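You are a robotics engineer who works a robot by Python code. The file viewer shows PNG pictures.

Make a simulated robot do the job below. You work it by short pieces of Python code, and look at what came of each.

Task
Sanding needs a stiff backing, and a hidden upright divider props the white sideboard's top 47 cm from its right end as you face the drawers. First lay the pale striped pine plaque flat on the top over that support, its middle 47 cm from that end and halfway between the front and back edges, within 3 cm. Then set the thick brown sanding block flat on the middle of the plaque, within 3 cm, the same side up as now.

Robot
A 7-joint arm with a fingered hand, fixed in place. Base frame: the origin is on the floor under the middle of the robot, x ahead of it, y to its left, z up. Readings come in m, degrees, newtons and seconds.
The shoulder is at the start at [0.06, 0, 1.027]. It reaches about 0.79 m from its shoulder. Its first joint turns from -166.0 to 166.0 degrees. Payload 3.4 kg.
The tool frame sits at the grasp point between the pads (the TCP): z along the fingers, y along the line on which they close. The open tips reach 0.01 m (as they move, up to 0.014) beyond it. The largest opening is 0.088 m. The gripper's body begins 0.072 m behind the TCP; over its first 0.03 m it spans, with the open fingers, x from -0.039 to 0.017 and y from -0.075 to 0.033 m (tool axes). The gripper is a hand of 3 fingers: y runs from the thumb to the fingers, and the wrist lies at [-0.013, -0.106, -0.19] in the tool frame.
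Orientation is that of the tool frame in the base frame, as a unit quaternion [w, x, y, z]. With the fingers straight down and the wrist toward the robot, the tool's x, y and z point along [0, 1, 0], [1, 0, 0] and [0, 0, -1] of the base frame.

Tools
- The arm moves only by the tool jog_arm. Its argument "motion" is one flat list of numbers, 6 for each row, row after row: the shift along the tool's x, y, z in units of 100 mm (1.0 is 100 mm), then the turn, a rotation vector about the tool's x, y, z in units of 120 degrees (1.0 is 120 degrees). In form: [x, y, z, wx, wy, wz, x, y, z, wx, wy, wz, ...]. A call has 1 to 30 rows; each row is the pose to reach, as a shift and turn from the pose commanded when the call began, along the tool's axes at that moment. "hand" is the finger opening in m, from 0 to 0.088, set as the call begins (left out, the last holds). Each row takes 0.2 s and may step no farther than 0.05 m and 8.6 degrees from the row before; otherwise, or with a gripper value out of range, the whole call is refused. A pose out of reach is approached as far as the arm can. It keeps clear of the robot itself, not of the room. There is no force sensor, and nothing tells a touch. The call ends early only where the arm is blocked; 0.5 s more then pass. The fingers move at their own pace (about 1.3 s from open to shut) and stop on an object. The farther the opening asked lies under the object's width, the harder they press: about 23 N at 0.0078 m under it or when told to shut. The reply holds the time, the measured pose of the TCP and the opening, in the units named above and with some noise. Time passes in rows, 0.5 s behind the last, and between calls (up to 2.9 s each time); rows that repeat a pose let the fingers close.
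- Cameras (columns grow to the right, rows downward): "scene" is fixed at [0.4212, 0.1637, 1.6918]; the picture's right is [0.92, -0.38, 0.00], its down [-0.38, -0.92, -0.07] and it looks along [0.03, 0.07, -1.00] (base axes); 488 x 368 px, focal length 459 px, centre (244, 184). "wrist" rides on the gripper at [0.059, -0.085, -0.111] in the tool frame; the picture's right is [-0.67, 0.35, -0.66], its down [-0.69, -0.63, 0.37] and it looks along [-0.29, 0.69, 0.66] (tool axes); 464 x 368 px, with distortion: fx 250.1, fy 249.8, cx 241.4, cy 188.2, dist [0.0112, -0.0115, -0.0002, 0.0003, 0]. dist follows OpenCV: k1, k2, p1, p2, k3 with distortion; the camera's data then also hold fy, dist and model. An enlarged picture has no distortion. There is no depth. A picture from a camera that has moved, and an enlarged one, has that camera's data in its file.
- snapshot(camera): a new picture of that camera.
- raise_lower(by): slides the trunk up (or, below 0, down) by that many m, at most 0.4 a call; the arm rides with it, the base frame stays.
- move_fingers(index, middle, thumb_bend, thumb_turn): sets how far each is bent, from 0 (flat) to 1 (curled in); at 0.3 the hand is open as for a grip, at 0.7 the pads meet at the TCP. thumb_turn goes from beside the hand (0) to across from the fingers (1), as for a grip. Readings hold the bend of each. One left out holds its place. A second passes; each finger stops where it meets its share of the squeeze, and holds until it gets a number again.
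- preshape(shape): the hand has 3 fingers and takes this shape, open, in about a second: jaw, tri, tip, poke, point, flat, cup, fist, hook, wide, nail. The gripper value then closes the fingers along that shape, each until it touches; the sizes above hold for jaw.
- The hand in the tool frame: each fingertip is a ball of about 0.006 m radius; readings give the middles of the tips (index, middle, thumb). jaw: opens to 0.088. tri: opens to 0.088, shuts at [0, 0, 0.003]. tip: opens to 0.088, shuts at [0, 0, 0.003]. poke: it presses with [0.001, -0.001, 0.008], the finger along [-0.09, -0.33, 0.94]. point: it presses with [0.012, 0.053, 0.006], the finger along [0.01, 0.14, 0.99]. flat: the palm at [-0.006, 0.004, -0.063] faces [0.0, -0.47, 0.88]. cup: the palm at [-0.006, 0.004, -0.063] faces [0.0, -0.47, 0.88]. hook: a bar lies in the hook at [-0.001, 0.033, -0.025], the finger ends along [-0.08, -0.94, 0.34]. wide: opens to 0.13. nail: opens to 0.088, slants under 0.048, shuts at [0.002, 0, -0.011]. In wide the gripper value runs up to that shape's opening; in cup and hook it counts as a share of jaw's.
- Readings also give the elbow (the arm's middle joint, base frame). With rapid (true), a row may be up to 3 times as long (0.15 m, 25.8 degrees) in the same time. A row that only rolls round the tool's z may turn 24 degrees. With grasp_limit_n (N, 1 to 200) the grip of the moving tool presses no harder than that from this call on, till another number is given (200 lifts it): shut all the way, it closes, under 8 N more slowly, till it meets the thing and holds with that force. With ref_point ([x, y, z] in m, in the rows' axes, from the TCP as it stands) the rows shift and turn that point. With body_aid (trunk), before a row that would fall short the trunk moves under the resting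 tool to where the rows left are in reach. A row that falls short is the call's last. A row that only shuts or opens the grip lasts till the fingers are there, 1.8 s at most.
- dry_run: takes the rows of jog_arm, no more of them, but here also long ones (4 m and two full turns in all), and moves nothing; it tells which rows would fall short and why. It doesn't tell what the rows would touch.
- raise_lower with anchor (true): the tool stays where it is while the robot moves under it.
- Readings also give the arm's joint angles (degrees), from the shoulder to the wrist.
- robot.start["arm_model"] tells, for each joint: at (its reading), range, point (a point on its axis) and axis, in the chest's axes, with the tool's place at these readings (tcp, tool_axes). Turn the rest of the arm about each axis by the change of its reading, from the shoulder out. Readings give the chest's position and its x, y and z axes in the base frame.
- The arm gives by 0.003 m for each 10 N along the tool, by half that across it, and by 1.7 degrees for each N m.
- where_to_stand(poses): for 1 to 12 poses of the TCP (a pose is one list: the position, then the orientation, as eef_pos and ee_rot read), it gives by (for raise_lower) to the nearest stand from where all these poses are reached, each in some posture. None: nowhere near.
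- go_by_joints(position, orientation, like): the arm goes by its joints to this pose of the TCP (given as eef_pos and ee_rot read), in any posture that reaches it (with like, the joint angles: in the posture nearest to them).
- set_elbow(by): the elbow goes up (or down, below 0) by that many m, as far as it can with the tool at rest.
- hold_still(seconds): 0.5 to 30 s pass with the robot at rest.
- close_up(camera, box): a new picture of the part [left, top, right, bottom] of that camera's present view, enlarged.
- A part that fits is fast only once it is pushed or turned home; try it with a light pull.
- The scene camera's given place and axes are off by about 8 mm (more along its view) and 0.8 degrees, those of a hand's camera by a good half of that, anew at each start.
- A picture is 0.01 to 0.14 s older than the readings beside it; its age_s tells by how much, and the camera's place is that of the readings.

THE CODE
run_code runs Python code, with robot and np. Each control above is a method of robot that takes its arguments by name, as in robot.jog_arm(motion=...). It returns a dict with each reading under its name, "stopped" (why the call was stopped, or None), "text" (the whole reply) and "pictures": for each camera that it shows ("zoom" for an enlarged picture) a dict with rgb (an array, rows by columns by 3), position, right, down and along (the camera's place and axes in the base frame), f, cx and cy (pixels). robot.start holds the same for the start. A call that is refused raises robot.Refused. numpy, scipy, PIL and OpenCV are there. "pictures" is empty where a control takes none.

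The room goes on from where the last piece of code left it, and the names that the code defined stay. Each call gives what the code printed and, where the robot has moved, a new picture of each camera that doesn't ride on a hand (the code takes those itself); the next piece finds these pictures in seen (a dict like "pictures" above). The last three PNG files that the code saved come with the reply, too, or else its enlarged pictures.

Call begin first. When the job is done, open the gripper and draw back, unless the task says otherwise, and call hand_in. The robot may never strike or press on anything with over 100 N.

Request:
begin()

```text
The code runs in /workdir/runs/start0.
time_s: 0.0
eef_pos: [0.2845, 0.2854, 1.0353]
ee_rot: [0.0, 0.707, 0.707, 0.0]
width: 0.0876
shape: jaw
bend: [0.3, 0.3, 0.3, 0.97]
fingertips: [[0.0048, 0.0485, 0.0013], [-0.0086, 0.0504, 0.0032], [0.0, -0.0506, 0.001]]
joint angles: [-63.9, -9.4, 2.0, 117.6, -38.5, 61.0, 81.9]
elbow: [0.053, -0.0059, 1.2886]
trunk travel left (down, up): [-0.5, 0.09]
chest position: [-0.001, 0.0013, 1.0267]
chest axes: [[1.0, 0.0002, 0.0007], [-0.0002, 1.0, -0.0009], [-0.0007, 0.0009, 1.0]]
at 0 s; pictures: scene
```

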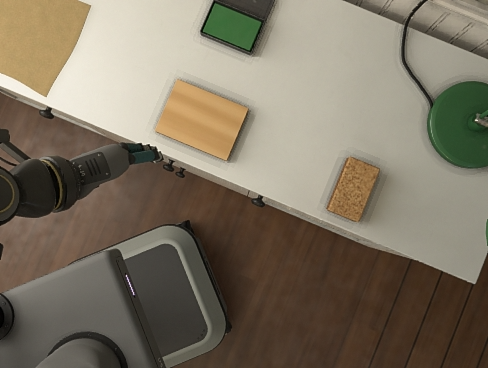

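```python
import json
for k,v in robot.start.items():
    if k=='pictures':
        for c,p in v.items():
            print(c,{a:b for a,b in p.items() if a!='rgb'})
    else: print(k,v)
r=robot.snapshot(camera='wrist')
from PIL import Image
p=r['pictures']['wrist']; print({a:b for a,b in p.items() if a!='rgb'})
Image.fromarray(p['rgb']).resize((928,736),Image.LANCZOS).save('w.png')
r=robot.snapshot(camera='scene')
p=r['pictures']['scene']
Image.fromarray(p['rgb']).resize((1464,1104),Image.LANCZOS).save('s.png')
```

```text
stopped None
text time_s: 0.0
eef_pos: [0.2845, 0.2854, 1.0353]
ee_rot: [0.0, 0.707, 0.707, 0.0]
width: 0.0876
shape: jaw
bend: [0.3, 0.3, 0.3, 0.97]
fingertips: [[0.0048, 0.0485, 0.0013], [-0.0086, 0.0504, 0.0032], [0.0, -0.0506, 0.001]]
joint angles: [-63.9, -9.4, 2.0, 117.6, -38.5, 61.0, 81.9]
elbow: [0.053, -0.0059, 1.2886]
trunk travel left (down, up): [-0.5, 0.09]
chest position: [-0.001, 0.0013, 1.0267]
chest axes: [[1.0, 0.0002, 0.0007], [-0.0002, 1.0, -0.0009], [-0.0007, 0.0009, 1.0]]
time_s 0.0
eef_pos [0.2845, 0.2854, 1.0353]
ee_rot [0.0, 0.707, 0.707, 0.0]
width 0.0876
shape jaw
bend [0.3, 0.3, 0.3, 0.97]
fingertips [[0.0048, 0.0485, 0.0013], [-0.0086, 0.0504, 0.0032], [0.0, -0.0506, 0.001]]
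joint angles [-63.9, -9.4, 2.0, 117.6, -38.5, 61.0, 81.9]
elbow [0.053, -0.0059, 1.2886]
trunk travel left (down, up) [-0.5, 0.09]
chest position [-0.001, 0.0013, 1.0267]
chest axes [[1.0, 0.0002, 0.0007], [-0.0002, 1.0, -0.0009], [-0.0007, 0.0009, 1.0]]
scene {'position': array([0.4212, 0.1637, 1.6918]), 'right': array([ 0.9242, -0.3818,  0.    ]), 'down': array([-0.3809, -0.9219, -0.0707]), 'along': array([ 0.027 ,  0.0654, -0.9975]), 'f': 459.0, 'cx': 244.0, 'cy': 184.0, 'age_s': 0.034}
wrist {'position': array([0.1997, 0.345 , 1.1463]), 'right': array([ 0.3473, -0.6696,  0.6564]), 'down': array([-0.6286, -0.6857, -0.3669]), 'along': array([ 0.6958, -0.2853, -0.6591]), 'f': 250.1, 'cx': 241.4, 'cy': 188.2, 'fy': 249.8, 'dist': array([ 0.0112, -0.0115, -0.0002,  0.0003,  0.    ]), 'model': 'radial', 'age_s': 0.034}
arm_model {'at': [-63.92, -9.38, 1.98, 117.61, -38.51, 61.0, 81.91], 'range': [[-164.0, 164.0], [-84.0, 118.0], [-147.0, 147.0], [2.0, 147.0], [-164.0, 164.0], [-115.0, 115.0], [-172.0, 172.0]], 'point': [[0.0606, -0.0008, -0.1532], [0.0608, -0.0009, 0.0003], [0.0552, -0.0124, 0.0774], [0.0561, -0.0084, 0.2628], [0.0991, 0.0876, 0.2642], [0.1813, 0.2706, 0.1982], [0.2234, 0.2706, 0.1423]], 'axis': [[-0.0007, 0.0009, -1.0], [-0.8982, 0.4396, 0.001], [-0.0709, -0.1472, 0.9866], [-0.9126, 0.4088, -0.0046], [0.3896, 0.8663, -0.3126], [-0.7912, 0.1411, -0.5951], [0.6012, 0.0009, -0.7991]], 'slides': [False, False, False, False, False, False, False], 'tcp': [0.2871, 0.2835, 0.0083], 'tool_axes': [[-0.0003, 1.0, 0.0009], [1.0, 0.0003, -0.0008], [-0.0008, 0.0009, -1.0]]}
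{'position': array([0.1997, 0.345 , 1.1463]), 'right': array([ 0.3473, -0.6696,  0.6564]), 'down': array([-0.6286, -0.6857, -0.3669]), 'along': array([ 0.6958, -0.2853, -0.6591]), 'f': 250.1, 'cx': 241.4, 'cy': 188.2, 'fy': 249.8, 'dist': array([ 0.0112, -0.0115, -0.0002,  0.0003,  0.    ]), 'model': 'radial', 'age_s': 0.034}
at 0 s; pictures: w.png, s.png
```

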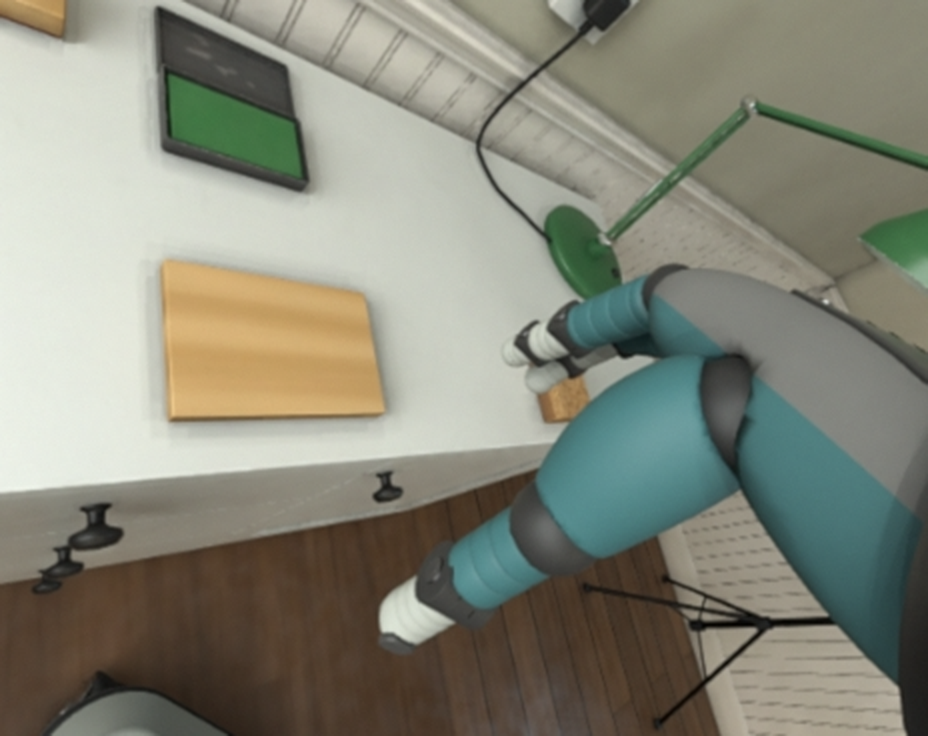

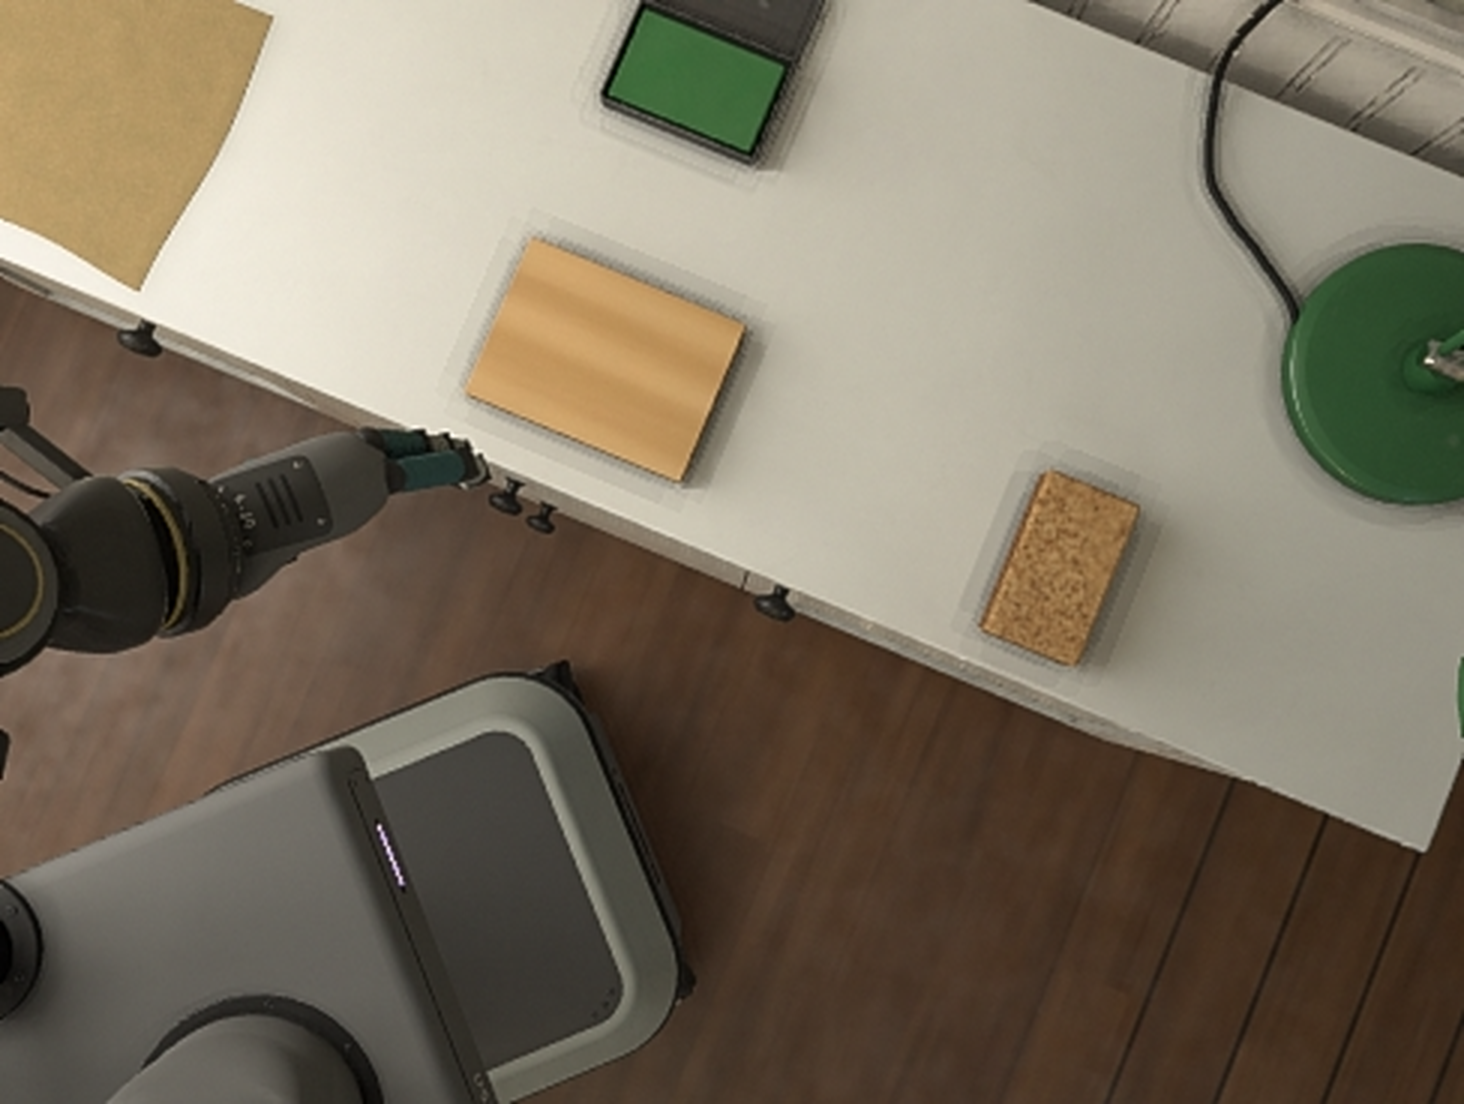

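```python
import cv2
from scipy.spatial.transform import Rotation as Rot
np.set_printoptions(precision=4,suppress=True)
def ray(p,u,v):
    if 'dist' in p and p['dist'] is not None and np.any(p['dist']):
        K=np.array([[p['f'],0,p['cx']],[0,p.get('fy',p['f']),p['cy']],[0,0,1.]])
        x,y=cv2.undistortPoints(np.array([[[u,v]]],float),K,np.array(p['dist'],float))[0,0]
    else:
        x=(u-p['cx'])/p['f']; y=(v-p['cy'])/p.get('fy',p['f'])
    d=np.array(p['along'])+x*np.array(p['right'])+y*np.array(p['down'])
    return np.array(p['position']),d/np.linalg.norm(d)
def onz(p,u,v,z):
    o,d=ray(p,u,v); return o+d*(z-o[2])/d[2]
def tri(rays):
    A=np.zeros((3,3));b=np.zeros(3)
    for o,d in rays:
        M=np.eye(3)-np.outer(d,d);A+=M;b+=M@o
    X=np.linalg.solve(A,b)
    return X,[np.linalg.norm(np.cross(X-o,d)) for o,d in rays]
def proj(p,X):
    d=np.array(X)-p['position'];x=d@p['right']/(d@p['along']);y=d@p['down']/(d@p['along'])
    if 'dist' in p and p['dist'] is not None:
        k=p['dist'];r2=x*x+y*y;s=1+k[0]*r2+k[1]*r2*r2
        x,y=x*s+2*k[2]*x*y+k[3]*(r2+2*x*x),y*s+k[2]*(r2+2*y*y)+2*k[3]*x*y
    return np.array([p['cx']+p['f']*x,p['cy']+p.get('fy',p['f'])*y])
S0=robot.start['pictures']['scene'];W0=robot.start['pictures']['wrist']
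sc=[(533,238),(746,324),(682,482),(467,393)];wc=[(165,261),(364,293),(384,413),(169,419)]
for a,b in zip(sc,wc):
    print(tri([ray(S0,a[0]/3,a[1]/3),ray(W0,b[0]/2,b[1]/2)]))
z1=robot.close_up(camera='scene',box=[140,60,270,180])['pictures']['zoom']
z2=robot.close_up(camera='scene',box=[300,135,410,240])['pictures']['zoom']
z3=robot.close_up(camera='wrist',box=[60,110,220,230])['pictures']['zoom']
print({a:b for a,b in z1.items() if a!='rgb'},z1['rgb'].shape)
```

```text
(array([0.4034, 0.449 , 0.8238]), [np.float64(0.006947990483137607), np.float64(0.006947990483137688)])
(array([0.5068, 0.3456, 0.8271]), [np.float64(0.006052216367409727), np.float64(0.006052216367409743)])
(array([0.4301, 0.2693, 0.8266]), [np.float64(0.0047162817060658205), np.float64(0.004716281706065918)])
(array([0.3258, 0.3726, 0.8259]), [np.float64(0.006008655314863818), np.float64(0.0060086553148640184)])
{'position': array([0.4212, 0.1637, 1.6918]), 'right': array([ 0.9242, -0.3818,  0.    ]), 'down': array([-0.3809, -0.9219, -0.0707]), 'along': array([ 0.027 ,  0.0654, -0.9975]), 'f': 1407.6, 'cx': 363.6, 'cy': 380.3, 'age_s': 0.034} (368, 488, 3)
at 0 s; pictures: 004_zoom.png, 005_zoom.png, 006_zoom.png
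```

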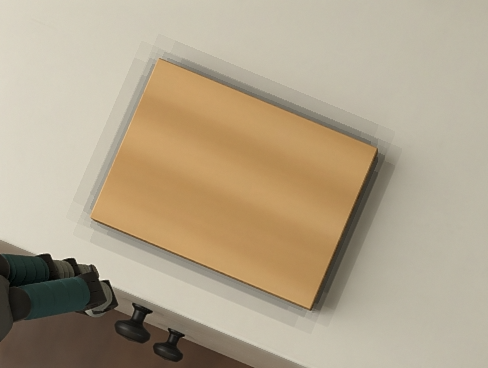

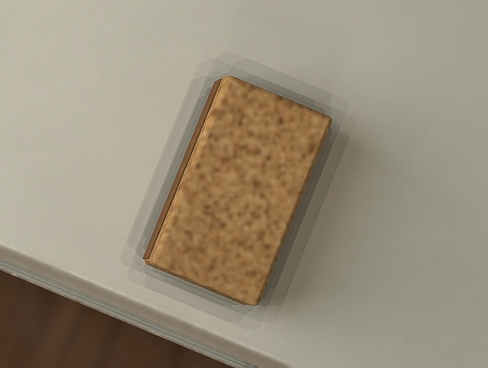

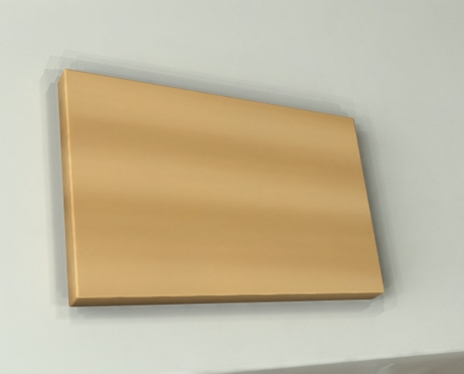

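```python
for zt in (0.80,0.812,0.825):
    C=onz(S0,1424/3,851/3,zt); F=onz(S0,0,256/3,zt); B1=onz(S0,1030/3,0,zt); B2=onz(S0,1464/3,178/3,zt); E=onz(S0,1463/3,757/3,zt)
    u=(F-C)/np.linalg.norm(F-C); n=np.array([u[1],-u[0],0])
    print(zt,C,u,n,'depth',(B1-C)@n,(B2-C)@n,'E',(E-C)@u,(E-C)@n)
    dep=((B1-C)@n+(B2-C)@n)/2
    G=C+0.47*u+dep/2*n; print('goal',G,proj(S0,G)*3)
for a in [(1052,470),(1139,505),(1076,667),(985,630)]:
    print(onz(S0,a[0]/3,a[1]/3,0.845))
z4=robot.close_up(camera='scene',box=[400,220,488,300])['pictures']['zoom']
z5=robot.close_up(camera='scene',box=[330,0,488,110])['pictures']['zoom']
z6=robot.close_up(camera='wrist',box=[0,0,170,130])['pictures']['zoom']
```

```text
0.8 [ 0.7811 -0.1239  0.8   ] [-0.7051  0.7091  0.    ] [0.7091 0.7051 0.    ] depth 0.42393265650316625 0.42201677141669836 E -0.002039775801557782 0.065496612367754
goal [0.5997 0.3585 0.8   ] [869.4984 271.9055]
0.812 [ 0.7762 -0.12    0.812 ] [-0.7051  0.7091  0.    ] [0.7091 0.7051 0.    ] depth 0.41822824757959803 0.4163381425122349 E -0.0020123287174371707 0.06461529441707774
goal [0.5928 0.3604 0.812 ] [860.4979 268.2119]
0.825 [ 0.771  -0.1158  0.825 ] [-0.7051  0.7091  0.    ] [0.7091 0.7051 0.    ] depth 0.4120484712457327 0.41018629453239963 E -0.001982594376306654 0.06366053330384513
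goal [0.5854 0.3624 0.825 ] [850.4703 264.0969]
[0.6467 0.1906 0.845 ]
[0.6877 0.1501 0.845 ]
[0.612  0.0734 0.845 ]
[0.5694 0.1155 0.845 ]
at 0 s; pictures: 007_zoom.png, 008_zoom.png, 009_zoom.png
```

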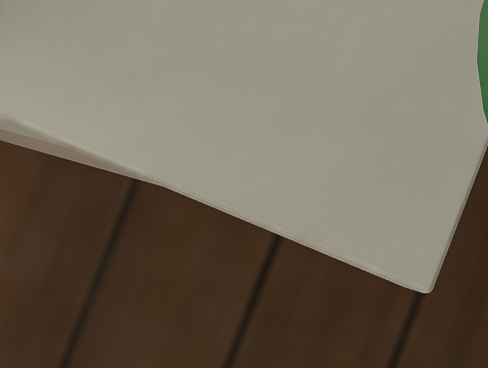

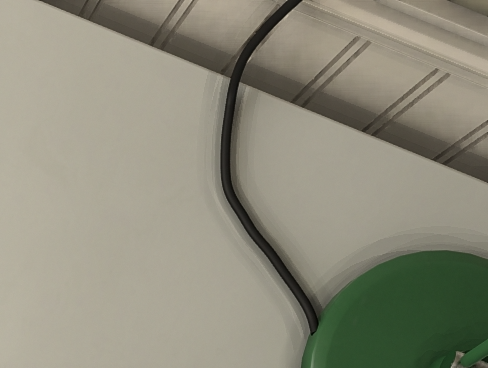

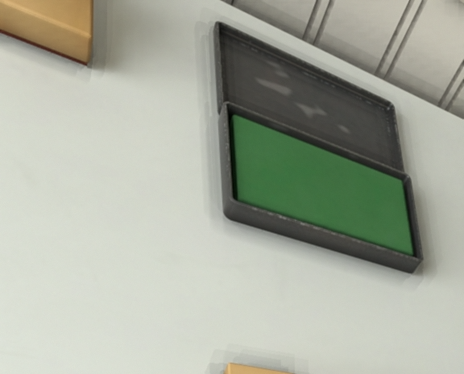

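```python
def Rq(q): return Rot.from_quat([q[1],q[2],q[3],q[0]])
def qof(R): q=R.as_quat(); return [q[3],q[0],q[1],q[2]]
def Rdown(yaw_deg):
    a=np.radians(yaw_deg); y=np.array([np.cos(a),np.sin(a),0]); z=np.array([0,0,-1.]); x=np.cross(y,z)
    return Rot.from_matrix(np.c_[x,y,z])
cmd={'p':np.array(robot.start['eef_pos']),'R':Rq(robot.start['ee_rot'])}
last=robot.start
def rows_to(p,R,step=0.03,astep=6,minrows=1,extra=0):
    p0,R0=cmd['p'],cmd['R']
    d=R0.inv().apply(np.array(p)-p0); w=(R0.inv()*R).as_rotvec()
    n=max(minrows,int(np.ceil(np.linalg.norm(d)/step)),int(np.ceil(np.degrees(np.linalg.norm(w))/astep)))
    rows=[np.r_[d*k/n/0.1,np.degrees(w)*k/n/120] for k in range(1,n+1)]
    rows+= [rows[-1]]*extra
    return [float(x) for r in rows for x in r]
def show(r):
    print('t',r['time_s'],'pos',r['eef_pos'],'rot',r['ee_rot'],'w',r['width'],'stop',r['stopped'],'J',r['joint angles'],'elbow',r['elbow'])
def move(p,R=None,step=0.03,astep=6,minrows=1,extra=0,**kw):
    global last
    if R is None: R=cmd['R']
    r=robot.jog_arm(motion=rows_to(p,R,step,astep,minrows,extra),**kw); last=r
    err=np.array(r['eef_pos'])-p; ae=np.degrees((R.inv()*Rq(r['ee_rot'])).magnitude())
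    show(r); print('   err',err,'ang',round(ae,2))
    if r['stopped'] or np.linalg.norm(err)>0.01 or ae>3:
        print('!!!',r['text']); cmd['p']=np.array(r['eef_pos']); cmd['R']=Rq(r['ee_rot'])
    else:
        cmd['p']=np.array(p,float); cmd['R']=R
    return r
def dry(p,R):
    print(robot.dry_run(motion=rows_to(p,R))['text'])
def snap(cam,name=None,s=2):
    p=robot.snapshot(camera=cam)['pictures'][cam]
    if name: Image.fromarray(p['rgb']).resize((p['rgb'].shape[1]*s,p['rgb'].shape[0]*s),Image.LANCZOS).save(name)
    return p
print(tri([ray(S0,1458/3,695/3),ray(W0,865/2,240/2)]))
print(Rdown(0).as_matrix())
dry([0.38,0.32,1.02],Rdown(45))
print(robot.where_to_stand(poses=[[0.4165,0.359,0.82]+qof(Rdown(45)),[0.593,0.36,0.82]+qof(Rdown(45)),[0.593,0.36,0.92]+qof(Rdown(45)),[0.628,0.13,0.83]+qof(Rdown(-45)),[0.593,0.36,0.85]+qof(Rdown(-45))])['text'])
r=move([0.38,0.32,1.02],Rdown(45))
print(r['pictures'].keys())
W1=snap('wrist','w.png')
```

```text
(array([0.7022, 0.0504, 1.119 ]), [np.float64(0.021381962923511535), np.float64(0.0213819629235114)])
[[ 0.  1.  0.]
 [ 1.  0.  0.]
 [ 0.  0. -1.]]
every row is in reach
fingertips at the last pose, as now bent (base frame): [[0.413, 0.357, 1.018], [0.424, 0.348, 1.017], [0.346, 0.284, 1.019]]
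by: None
t 2.5 pos [0.3827, 0.3194, 1.0186] rot [0.001, 0.382, 0.924, 0.0] w 0.0877 stop None J [-58.3, 2.5, -16.3, 108.3, 4.7, 32.4, -6.0] elbow [0.0882, 0.0306, 1.2855]
   err [ 0.0027 -0.0006 -0.0014] ang 0.14
dict_keys([])
at 3 s; pictures: scene, w.png
```

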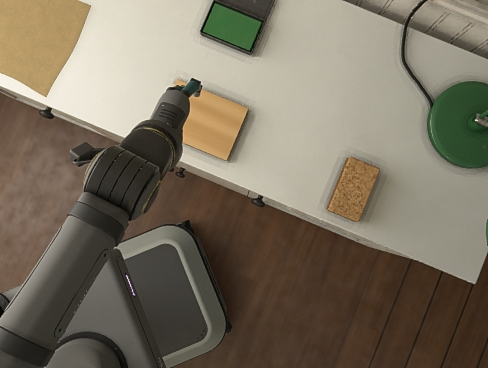

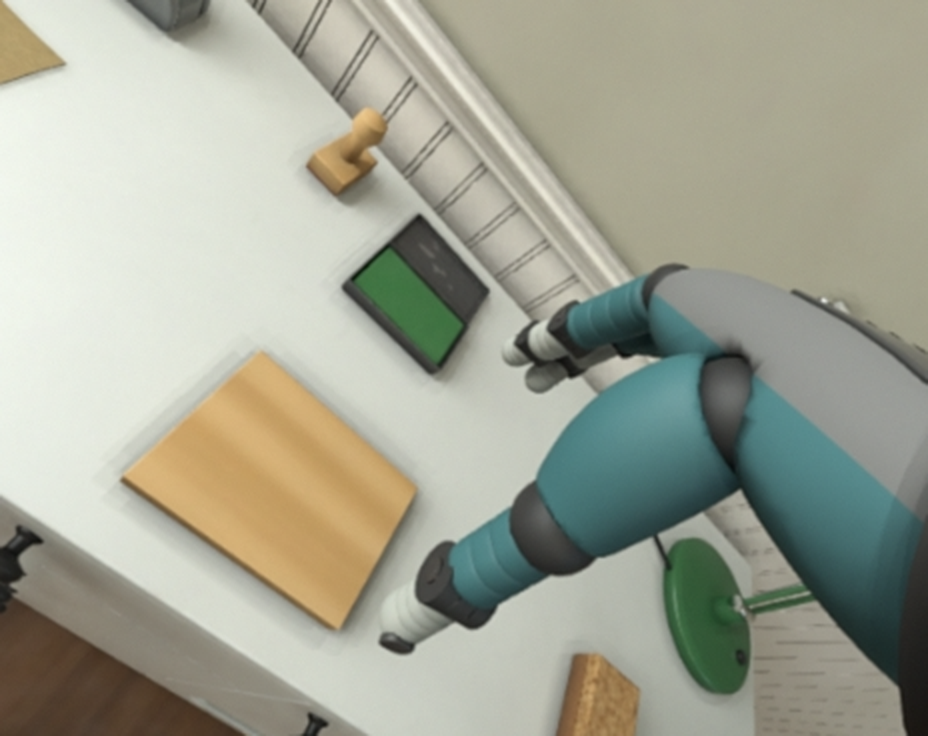

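```python
for p,y in [([0.4165,0.359,0.82],45),([0.593,0.36,0.82],45),([0.593,0.36,0.92],45),([0.628,0.13,0.83],-45),([0.628,0.13,0.83],45),([0.628,0.13,0.83],135),([0.593,0.36,0.85],-45),([0.593,0.36,0.85],0),([0.593,0.36,0.85],-20)]:
    print(p,y,robot.where_to_stand(poses=[p+qof(Rdown(y))])['text'])
    dry(p,Rdown(y))
z1=robot.close_up(camera='wrist',box=[50,165,220,325])['pictures']['zoom']
```

```text
[0.4165, 0.359, 0.82] 45 by: 0.0
every row is in reach
fingertips at the last pose, as now bent (base frame): [[0.449, 0.396, 0.818], [0.46, 0.387, 0.817], [0.383, 0.323, 0.819]]
[0.593, 0.36, 0.82] 45 by: 0.0
every row is in reach
fingertips at the last pose, as now bent (base frame): [[0.626, 0.397, 0.818], [0.636, 0.388, 0.817], [0.559, 0.324, 0.819]]
[0.593, 0.36, 0.92] 45 by: None
every row is in reach
fingertips at the last pose, as now bent (base frame): [[0.626, 0.397, 0.918], [0.637, 0.388, 0.917], [0.559, 0.324, 0.919]]
[0.628, 0.13, 0.83] -45 by: 0.0
every row is in reach
fingertips at the last pose, as now bent (base frame): [[0.668, 0.098, 0.828], [0.659, 0.087, 0.827], [0.594, 0.164, 0.829]]
[0.628, 0.13, 0.83] 45 by: 0.0
every row is in reach
fingertips at the last pose, as now bent (base frame): [[0.661, 0.167, 0.828], [0.672, 0.158, 0.827], [0.595, 0.094, 0.829]]
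[0.628, 0.13, 0.83] 135 by: None
would fall short: row 13, 14, 15, 16 (row 13: the arm is stretched; short by 0.015 m and 4.0 degrees; no clear posture reaches the last pose from here; with body_aid the robot looks for a place from which the rows are in reach)
fingertips at the last pose, as now bent (base frame): [[0.592, 0.16, 0.828], [0.601, 0.171, 0.827], [0.665, 0.094, 0.829]]
[0.593, 0.36, 0.85] -45 by: None
would fall short: row 14, 15 (row 14: the arm is stretched; short by 0.017 m and 6.0 degrees; no clear posture reaches the last pose from here; it does with the tool turned by [21.0, -21.0, 0.0] degrees about the base axes; with body_aid the robot looks for a place from which the rows are in reach)
fingertips at the last pose, as now bent (base frame): [[0.633, 0.328, 0.848], [0.624, 0.317, 0.847], [0.559, 0.394, 0.849]]
[0.593, 0.36, 0.85] 0 by: None
every row is in reach
fingertips at the last pose, as now bent (base frame): [[0.644, 0.364, 0.848], [0.645, 0.35, 0.847], [0.545, 0.359, 0.849]]
[0.593, 0.36, 0.85] -20 by: None
every row is in reach
fingertips at the last pose, as now bent (base frame): [[0.643, 0.347, 0.848], [0.639, 0.334, 0.847], [0.548, 0.376, 0.849]]
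at 3 s; pictures: scene, 033_zoom.png
```

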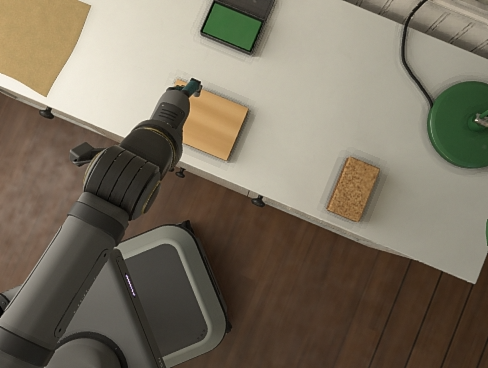

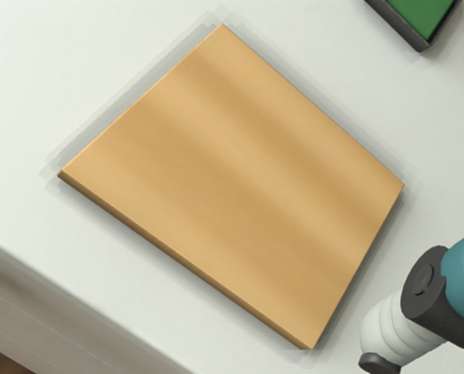

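```python
Z1=z1
dry([0.42,0.16,1.0],Rdown(-5))
r=move([0.42,0.16,1.0],Rdown(-5))
W2=snap('wrist','w2.png')
dry([0.45,0.10,1.0],Rdown(-45))
r=move([0.45,0.10,1.0],Rdown(-45))
W3=snap('wrist','w3.png')
```

```text
every row is in reach
fingertips at the last pose, as now bent (base frame): [[0.471, 0.16, 0.998], [0.471, 0.146, 0.997], [0.372, 0.163, 0.999]]
t 5.0 pos [0.4218, 0.1587, 0.9986] rot [0.002, 0.737, 0.676, -0.001] w 0.0877 stop None J [-46.4, -7.1, -14.3, 122.0, -37.3, 39.8, 60.4] elbow [0.0674, -0.006, 1.2882]
   err [ 0.0018 -0.0013 -0.0014] ang 0.26
every row is in reach
fingertips at the last pose, as now bent (base frame): [[0.49, 0.068, 0.998], [0.481, 0.057, 0.997], [0.416, 0.134, 0.999]]
t 7.7 pos [0.4519, 0.0996, 0.9987] rot [-0.001, 0.924, 0.384, 0.0] w 0.0877 stop None J [-41.7, 3.9, -14.1, 110.3, -40.0, 60.3, 91.5] elbow [0.1057, 0.0281, 1.283]
   err [ 0.0019 -0.0004 -0.0013] ang 0.18
at 8 s; pictures: scene, w2.png, w3.png
```

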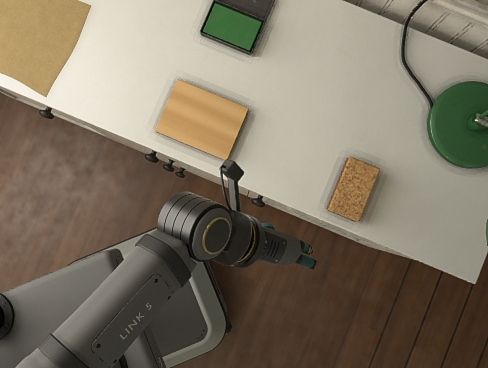

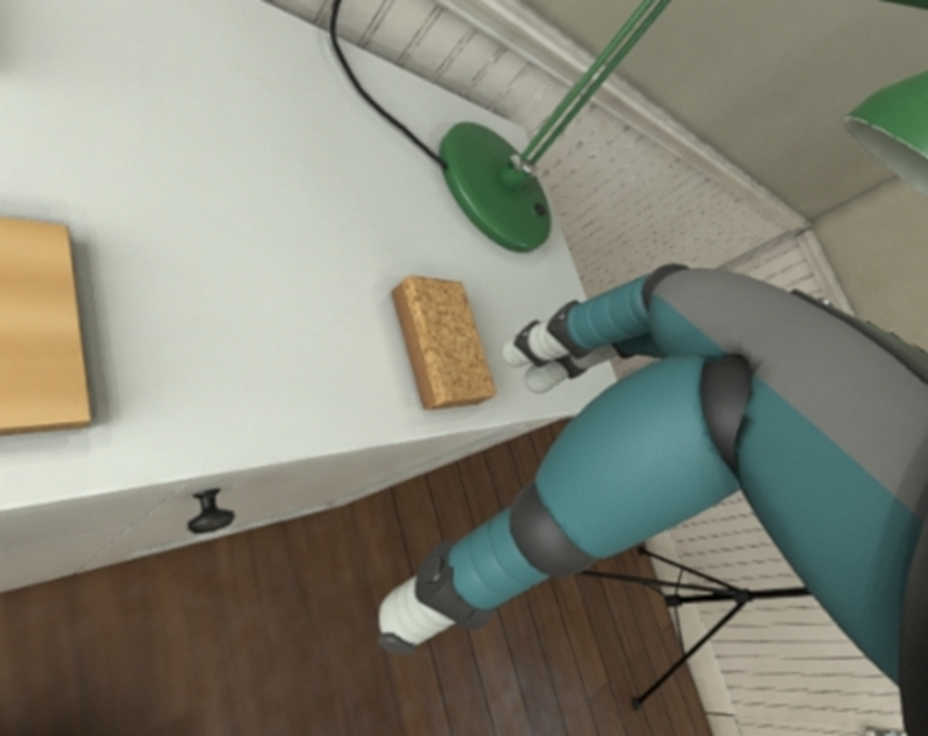

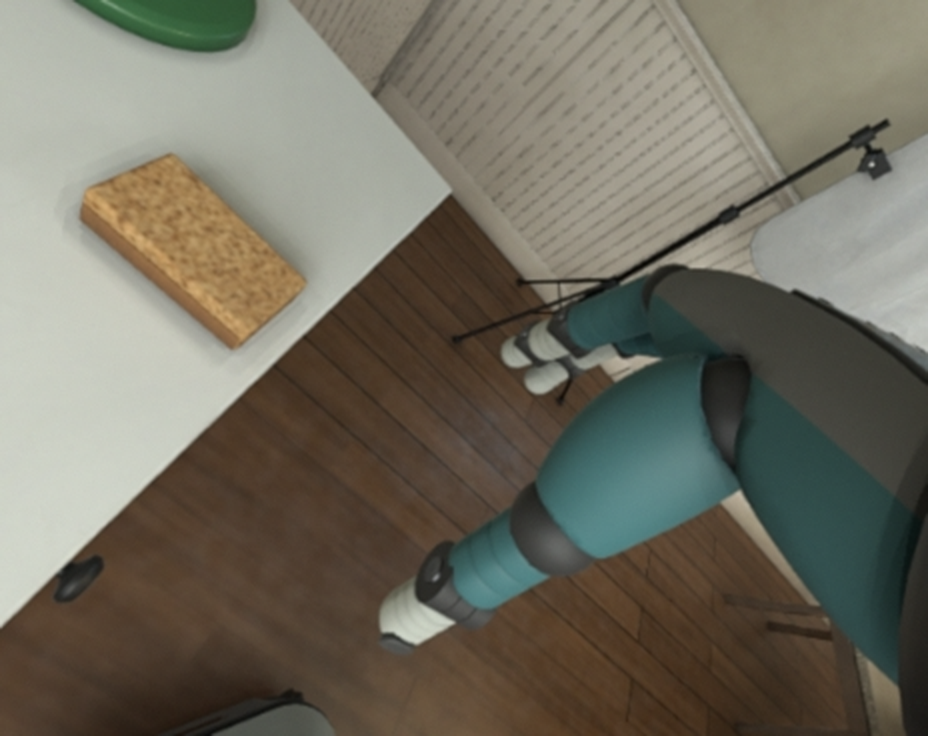

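```python
def zoom(cam,box,name=None,s=2):
    p=robot.close_up(camera=cam,box=box)['pictures']['zoom']
    if name: Image.fromarray(p['rgb']).resize((p['rgb'].shape[1]*s,p['rgb'].shape[0]*s),Image.LANCZOS).save(name)
    return p
Z3=zoom('wrist',[30,65,165,185],'z3.png')
r=move([0.42,0.27,0.95],Rdown(20))
W4=snap('wrist','w4.png')
r=move([0.38,0.32,0.90],Rdown(45))
W5=snap('wrist','w5.png')
```

```text
t 10.9 pos [0.4208, 0.2709, 0.9485] rot [0.001, 0.574, 0.819, 0.0] w 0.0877 stop None J [-42.9, 7.5, -3.3, 115.8, -28.9, 24.0, 42.9] elbow [0.1119, 0.0449, 1.2805]
   err [ 0.0008  0.0009 -0.0015] ang 0.12
t 12.6 pos [0.3806, 0.3201, 0.8991] rot [0.002, 0.382, 0.924, 0.002] w 0.0877 stop None J [-29.0, 13.6, 14.7, 119.0, -9.1, 10.6, 5.4] elbow [0.1415, 0.0559, 1.2722]
   err [ 0.0006  0.0001 -0.0009] ang 0.33
at 13 s; pictures: scene, z3.png, w4.png, w5.png
```

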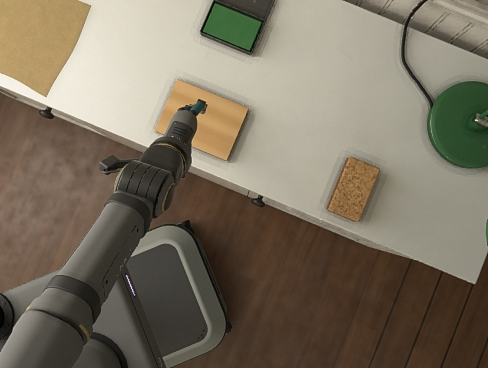

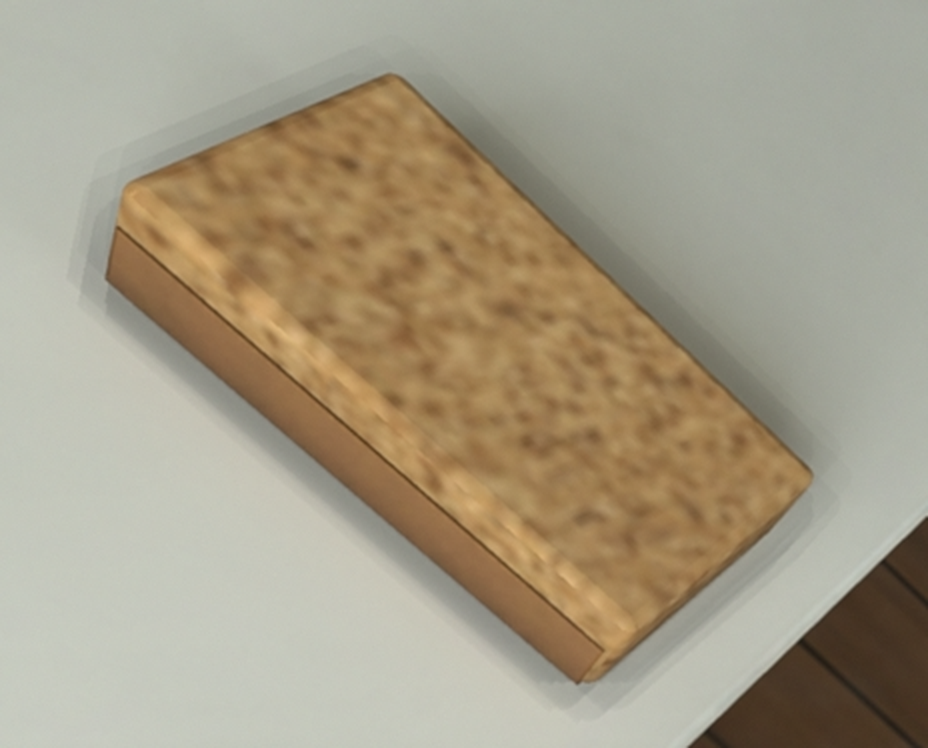

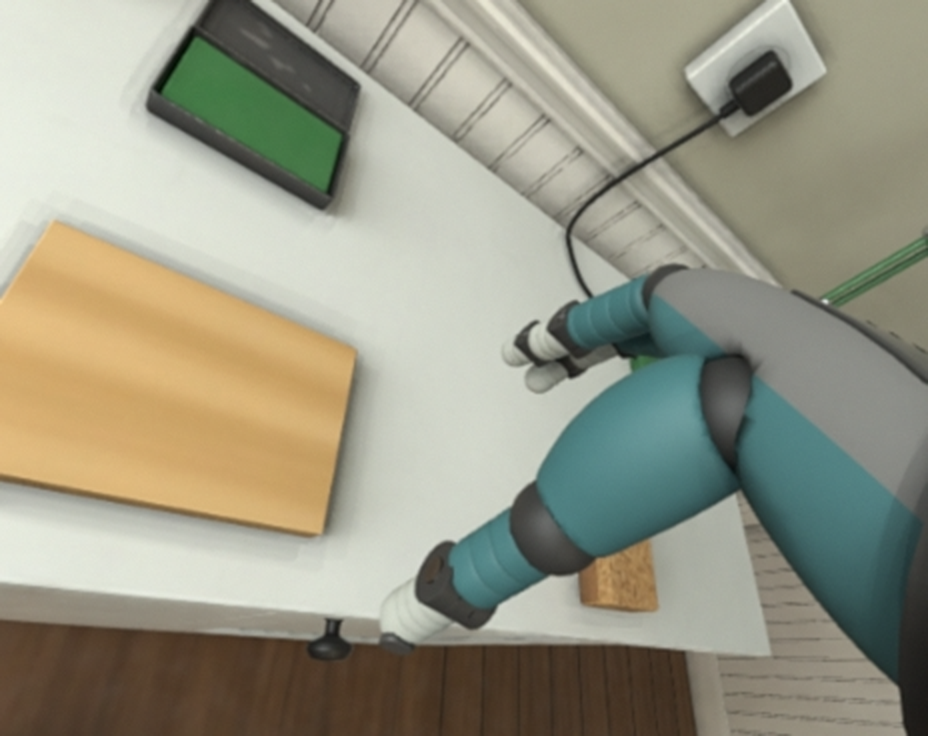

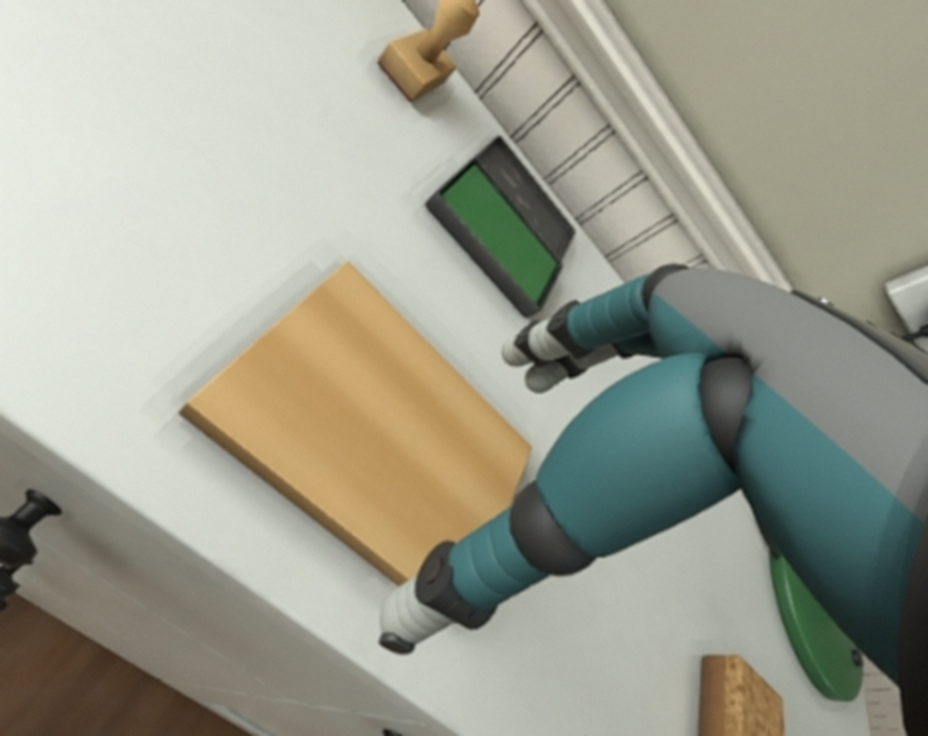

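```python
from scipy.optimize import least_squares
Z5=zoom('wrist',[80,170,160,230],'z5.png')
SZ=dict(S0); SZ.update(f=1407.6,cx=363.6,cy=380.3)
obs=[]
def add(p,kind,s,sig,**pts):
    for k,v in pts.items(): obs.append((p,kind,k,np.array(v,float)/s,sig))
add(SZ,'s',1,1.2,A=(159,58),B=(377,148),C=(311,309),D=(91,217))
add(z4,'s',1,3,K=(431,293))
add(S0,'s',3,0.6,g1=(647,7),g2=(786,64),g3=(752,152),g4=(608,94))
add(z2,'s',1,3,b1=(224,75),b2=(333,119),b3=(258,305),b4=(150,261),p1=(214,82),p4=(143,258))
add(z3,'w',1,1.5,A=(65,70),B=(354,118),C=(384,292),D=(77,297),Db=(70,306))
add(W0,'w',2,0.8,g1=(166,72),g2=(296,122),g3=(302,177),g4=(171,137))
add(Z1,'w',1,1.5,A=(222,24),B=(404,184),C=(313,346),D=(62,170),Db=(57,176))
add(W1,'w',2,0.8,g1=(389,248),g2=(464,323),g3=(437,365),g4=(354,281))
add(W2,'w',2,0.7,B=(67,225),C=(91,421))
add(W2,'w',2,1.0,b1=(409,276),b2=(462,281),b3=(496,394),b4=(435,404),p1=(392,292),p4=(424,408))
add(W3,'w',2,0.7,K=(452,192))
add(Z3,'w',2,3,b1=(130,180),b2=(397,70),b3=(815,474),b4=(632,640),p1=(106,278),p4=(579,684))
add(W4,'w',2,0.7,A=(54,220),B=(357,351),C=(323,531),K=(770,655),g1=(197,37),g2=(342,134),g3=(327,194),g4=(161,92))
add(W5,'w',2,0.7,A=(348,262),B=(532,449),D=(186,403),Db=(180,412),g1=(474,165),g2=(558,262),g3=(537,304),g4=(441,196))
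def corr(p,e):
    M=np.c_[p['right'],p['down'],p['along']]
    q={k:v for k,v in p.items()}
    q['position']=p['position']+M@e[:3]; M2=M@Rot.from_rotvec(e[3:]).as_matrix()
    q['right'],q['down'],q['along']=M2.T
    return q
def solve():
    global ew,es,P
    names=sorted({o[2] for o in obs})
    X0=np.concatenate([tri([ray(o[0],*o[3]) for o in obs if o[2]==n])[0] for n in names])
    def res(x):
        ew,es=x[:6],x[6:12];X=dict(zip(names,x[12:].reshape(-1,3)))
        r=[(proj(corr(o[0],ew if o[1]=='w' else es),X[o[2]])-o[3])/o[4] for o in obs]
        return np.r_[np.concatenate(r),ew[:3]/0.003,ew[3:]/0.006,es[:3]/[0.005,0.005,0.01],es[3:]/0.01]
    s=least_squares(res,np.r_[np.zeros(12),X0],loss='soft_l1',x_scale=0.01)
    ew,es=s.x[:6],s.x[6:12];P=dict(zip(names,s.x[12:].reshape(-1,3)))
    sd=np.sqrt(np.diag(np.linalg.inv(s.jac.T@s.jac)))
    print('ew',ew,'es',es,'rms',np.sqrt(np.mean(s.fun**2)))
    for i,n in enumerate(names): print(n,P[n],sd[12+3*i:15+3*i])
solve()
for a,b in ['AB','BC','CD','DA']: print(a,b,np.linalg.norm(P[a]-P[b]))
for k,t in enumerate(last['fingertips']):
    X=np.array(last['eef_pos'])+Rq(last['ee_rot']).apply(t); print(proj(W5,X)*2,proj(corr(W5,ew),X)*2)
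```

```text
ew [-0.0009  0.0005 -0.0022 -0.0147 -0.008  -0.0006] es [ 0.002   0.0024  0.0017 -0.0136  0.0014 -0.0001] rms 0.6809499726953359
A [0.4007 0.4445 0.8129] [0.0009 0.001  0.0037]
B [0.5065 0.3383 0.8121] [0.0013 0.001  0.0038]
C [0.4298 0.261  0.8109] [0.001  0.0008 0.0039]
D [0.3232 0.3674 0.8128] [0.0007 0.0007 0.0038]
Db [0.3229 0.3673 0.8023] [0.0009 0.0007 0.0043]
K [ 0.7843 -0.1432  0.7896] [0.0042 0.0038 0.0053]
b1 [0.6457 0.1783 0.8297] [0.0031 0.0012 0.0055]
b2 [0.6923 0.1347 0.8238] [0.0034 0.0016 0.0054]
b3 [0.6153 0.0571 0.8221] [0.0027 0.0021 0.0054]
b4 [0.5721 0.0994 0.8159] [0.0027 0.0019 0.0066]
g1 [0.5278 0.5593 0.8085] [0.0015 0.0019 0.0039]
g2 [0.5966 0.4877 0.8114] [0.0019 0.0019 0.0041]
g3 [0.5538 0.4434 0.8101] [0.0018 0.0015 0.0041]
g4 [0.4819 0.5138 0.8119] [0.0013 0.0016 0.0039]
p1 [0.6466 0.1781 0.7994] [0.0034 0.0015 0.0065]
p4 [0.5714 0.1026 0.799 ] [0.0026 0.0018 0.0063]
A B 0.14993178727105538
B C 0.10888769078864856
C D 0.15058632321587662
D A 0.10930435329355927
[510.3208 361.5436] [516.5275 352.9349]
[531.4748 384.8377] [537.3624 376.0452]
[391.9396 634.9384] [402.0766 618.3836]
at 13 s; pictures: z5.png
```

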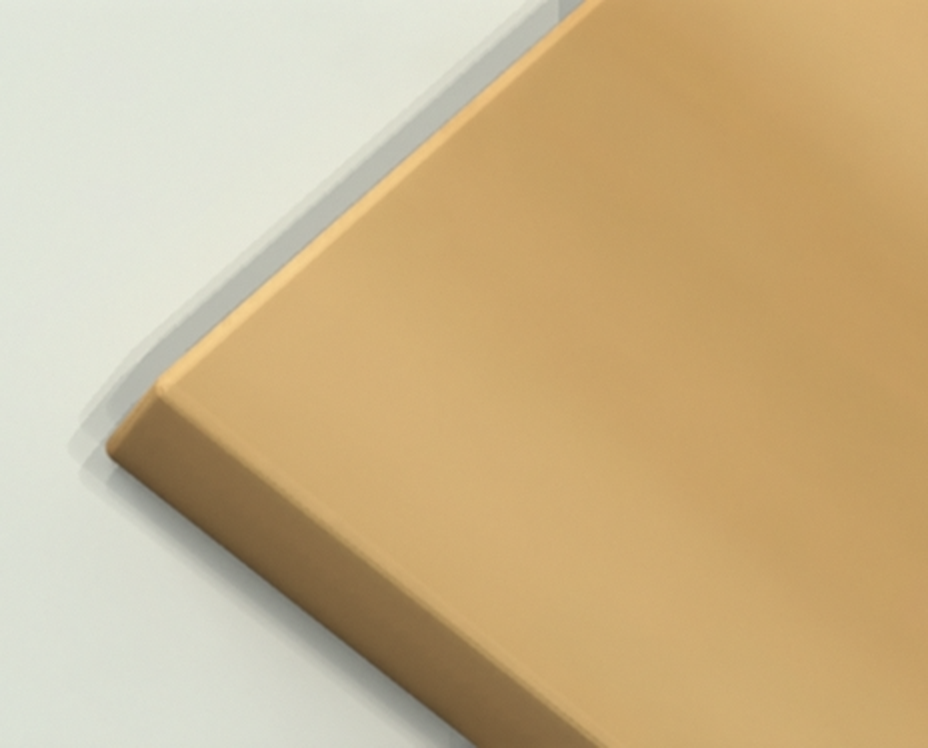

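```python
r=robot.preshape(shape='wide'); print(r['text'])
for h in (0.13,0.12,0.11,0.10,0.13):
    r=move(cmd['p'],hand=h,minrows=4); print(h,r['width'],r['bend'],r['fingertips'])
W6=snap('wrist','w6.png')
```

```text
time_s: 13.5
eef_pos: [0.3803, 0.3202, 0.8993]
ee_rot: [0.002, 0.382, 0.924, 0.002]
width: 0.1286
shape: wide
bend: [0.13, 0.16, 0.0, 1.0]
fingertips: [[0.005, 0.0699, -0.0125], [-0.0088, 0.0702, -0.01], [-0.0017, -0.07, -0.0113]]
joint angles: [-29.0, 13.6, 14.7, 119.1, -9.1, 10.6, 5.5]
elbow: [0.1362, 0.0535, 1.2724]
trunk travel left (down, up): [-0.5, 0.09]
chest position: [-0.0006, 0.0014, 1.0267]
chest axes: [[1.0, 0.0, 0.0004], [0.0, 1.0, -0.001], [-0.0004, 0.001, 1.0]]
t 14.5 pos [0.3803, 0.3202, 0.8993] rot [0.002, 0.382, 0.924, 0.002] w 0.13 stop None J [-29.0, 13.6, 14.7, 119.1, -9.1, 10.6, 5.5] elbow [0.1362, 0.0535, 1.2724]
   err [ 0.0003  0.0002 -0.0007] ang 0.33
0.13 0.13 [0.13, 0.15, 0.0, 1.0] [[0.005, 0.0699, -0.0125], [-0.0089, 0.0707, -0.0112], [-0.0006, -0.0714, -0.0129]]
t 16.1 pos [0.3803, 0.3202, 0.8993] rot [0.002, 0.382, 0.924, 0.002] w 0.1211 stop None J [-29.0, 13.6, 14.7, 119.1, -9.1, 10.6, 5.5] elbow [0.1362, 0.0535, 1.2724]
   err [ 0.0003  0.0002 -0.0007] ang 0.33
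0.12 0.1211 [0.18, 0.19, 0.0, 1.0] [[0.0051, 0.066, -0.0081], [-0.0079, 0.0659, -0.007], [0.0017, -0.0664, -0.0083]]
t 17.5 pos [0.3803, 0.3202, 0.8993] rot [0.002, 0.382, 0.924, 0.002] w 0.11 stop None J [-29.0, 13.6, 14.7, 119.1, -9.1, 10.6, 5.5] elbow [0.1362, 0.0535, 1.2724]
   err [ 0.0003  0.0002 -0.0007] ang 0.33
0.11 0.11 [0.22, 0.23, 0.0, 1.0] [[0.0053, 0.0612, -0.0056], [-0.0087, 0.0608, -0.0021], [0.0004, -0.0614, -0.0046]]
t 19.1 pos [0.3803, 0.3201, 0.8993] rot [0.002, 0.382, 0.924, 0.002] w 0.0993 stop None J [-29.0, 13.6, 14.7, 119.1, -9.1, 10.6, 5.5] elbow [0.1362, 0.0535, 1.2724]
   err [ 0.0003  0.0001 -0.0007] ang 0.33
0.1 0.0993 [0.27, 0.26, 0.11, 0.98] [[0.0042, 0.056, -0.0005], [-0.0089, 0.0567, 0.0008], [0.0008, -0.056, -0.0021]]
t 20.5 pos [0.3803, 0.3202, 0.8993] rot [0.002, 0.382, 0.924, 0.002] w 0.1287 stop None J [-29.0, 13.6, 14.7, 119.1, -9.1, 10.6, 5.5] elbow [0.1362, 0.0535, 1.2724]
   err [ 0.0003  0.0002 -0.0007] ang 0.33
0.13 0.1287 [0.13, 0.15, 0.0, 1.0] [[0.0055, 0.07, -0.0127], [-0.0085, 0.0706, -0.0112], [0.0012, -0.0708, -0.0134]]
at 21 s; pictures: scene, w6.png
```

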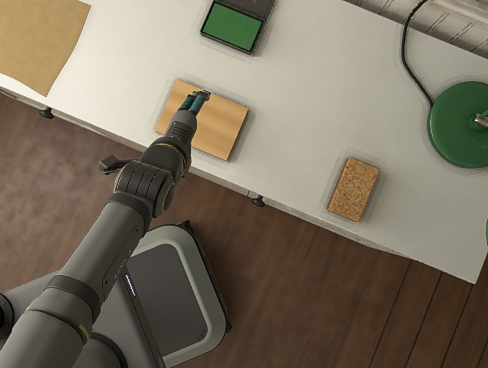

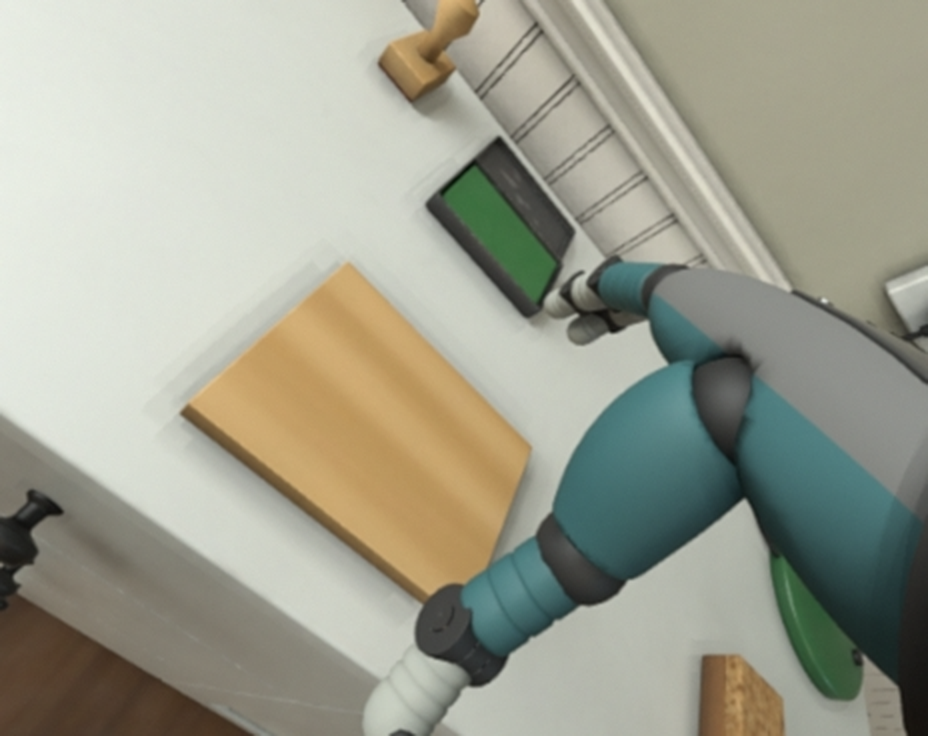

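```python
pc=(P['A']+P['B']+P['C']+P['D'])/4
nn=(P['A']-P['D']+P['B']-P['C']); uu=(P['A']-P['B']+P['D']-P['C'])
print(pc,np.degrees(np.arctan2(nn[1],nn[0])),np.degrees(np.arctan2(uu[1],uu[0]))-90)
r=move([pc[0],pc[1],0.88],Rdown(45.1))
W7=snap('wrist','w7.png')
r=move([pc[0],pc[1],0.835],Rdown(45.1),step=0.015)
W8=snap('wrist','w8.png')
for W in (W7,W8):
    print({k:(proj(corr(W,ew),P[k])*2).round() for k in ['A','B','C','D','Db','g1','g2','g3','g4']})
```

```text
[0.415  0.3528 0.8122] 45.04039415860862 44.99441493494231
t 21.5 pos [0.4144, 0.3544, 0.8797] rot [0.0, 0.383, 0.924, -0.001] w 0.1287 stop None J [-35.9, 24.8, 8.1, 106.7, -7.8, 11.9, 4.2] elbow [0.1696, 0.0867, 1.2504]
   err [-0.0006  0.0016 -0.0003] ang 0.17
t 22.9 pos [0.4165, 0.3527, 0.8356] rot [0.0, 0.382, 0.924, 0.0] w 0.1287 stop None J [-37.7, 30.8, 5.7, 107.4, -8.7, 5.0, 5.0] elbow [0.1871, 0.1022, 1.234]
   err [ 0.0015 -0.0001  0.0006] ang 0.02
{'A': array([305., 290.]), 'B': array([531., 506.]), 'C': array([443., 751.]), 'D': array([ 66., 496.]), 'Db': array([ 61., 504.]), 'g1': array([466., 169.]), 'g2': array([562., 279.]), 'g3': array([537., 330.]), 'g4': array([427., 205.])}
{'A': array([349., 229.]), 'B': array([597., 485.]), 'C': array([524., 770.]), 'D': array([ 74., 451.]), 'Db': array([ 67., 464.]), 'g1': array([508., 120.]), 'g2': array([609., 244.]), 'g3': array([589., 295.]), 'g4': array([472., 152.])}
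at 23 s; pictures: scene, w7.png, w8.png
```

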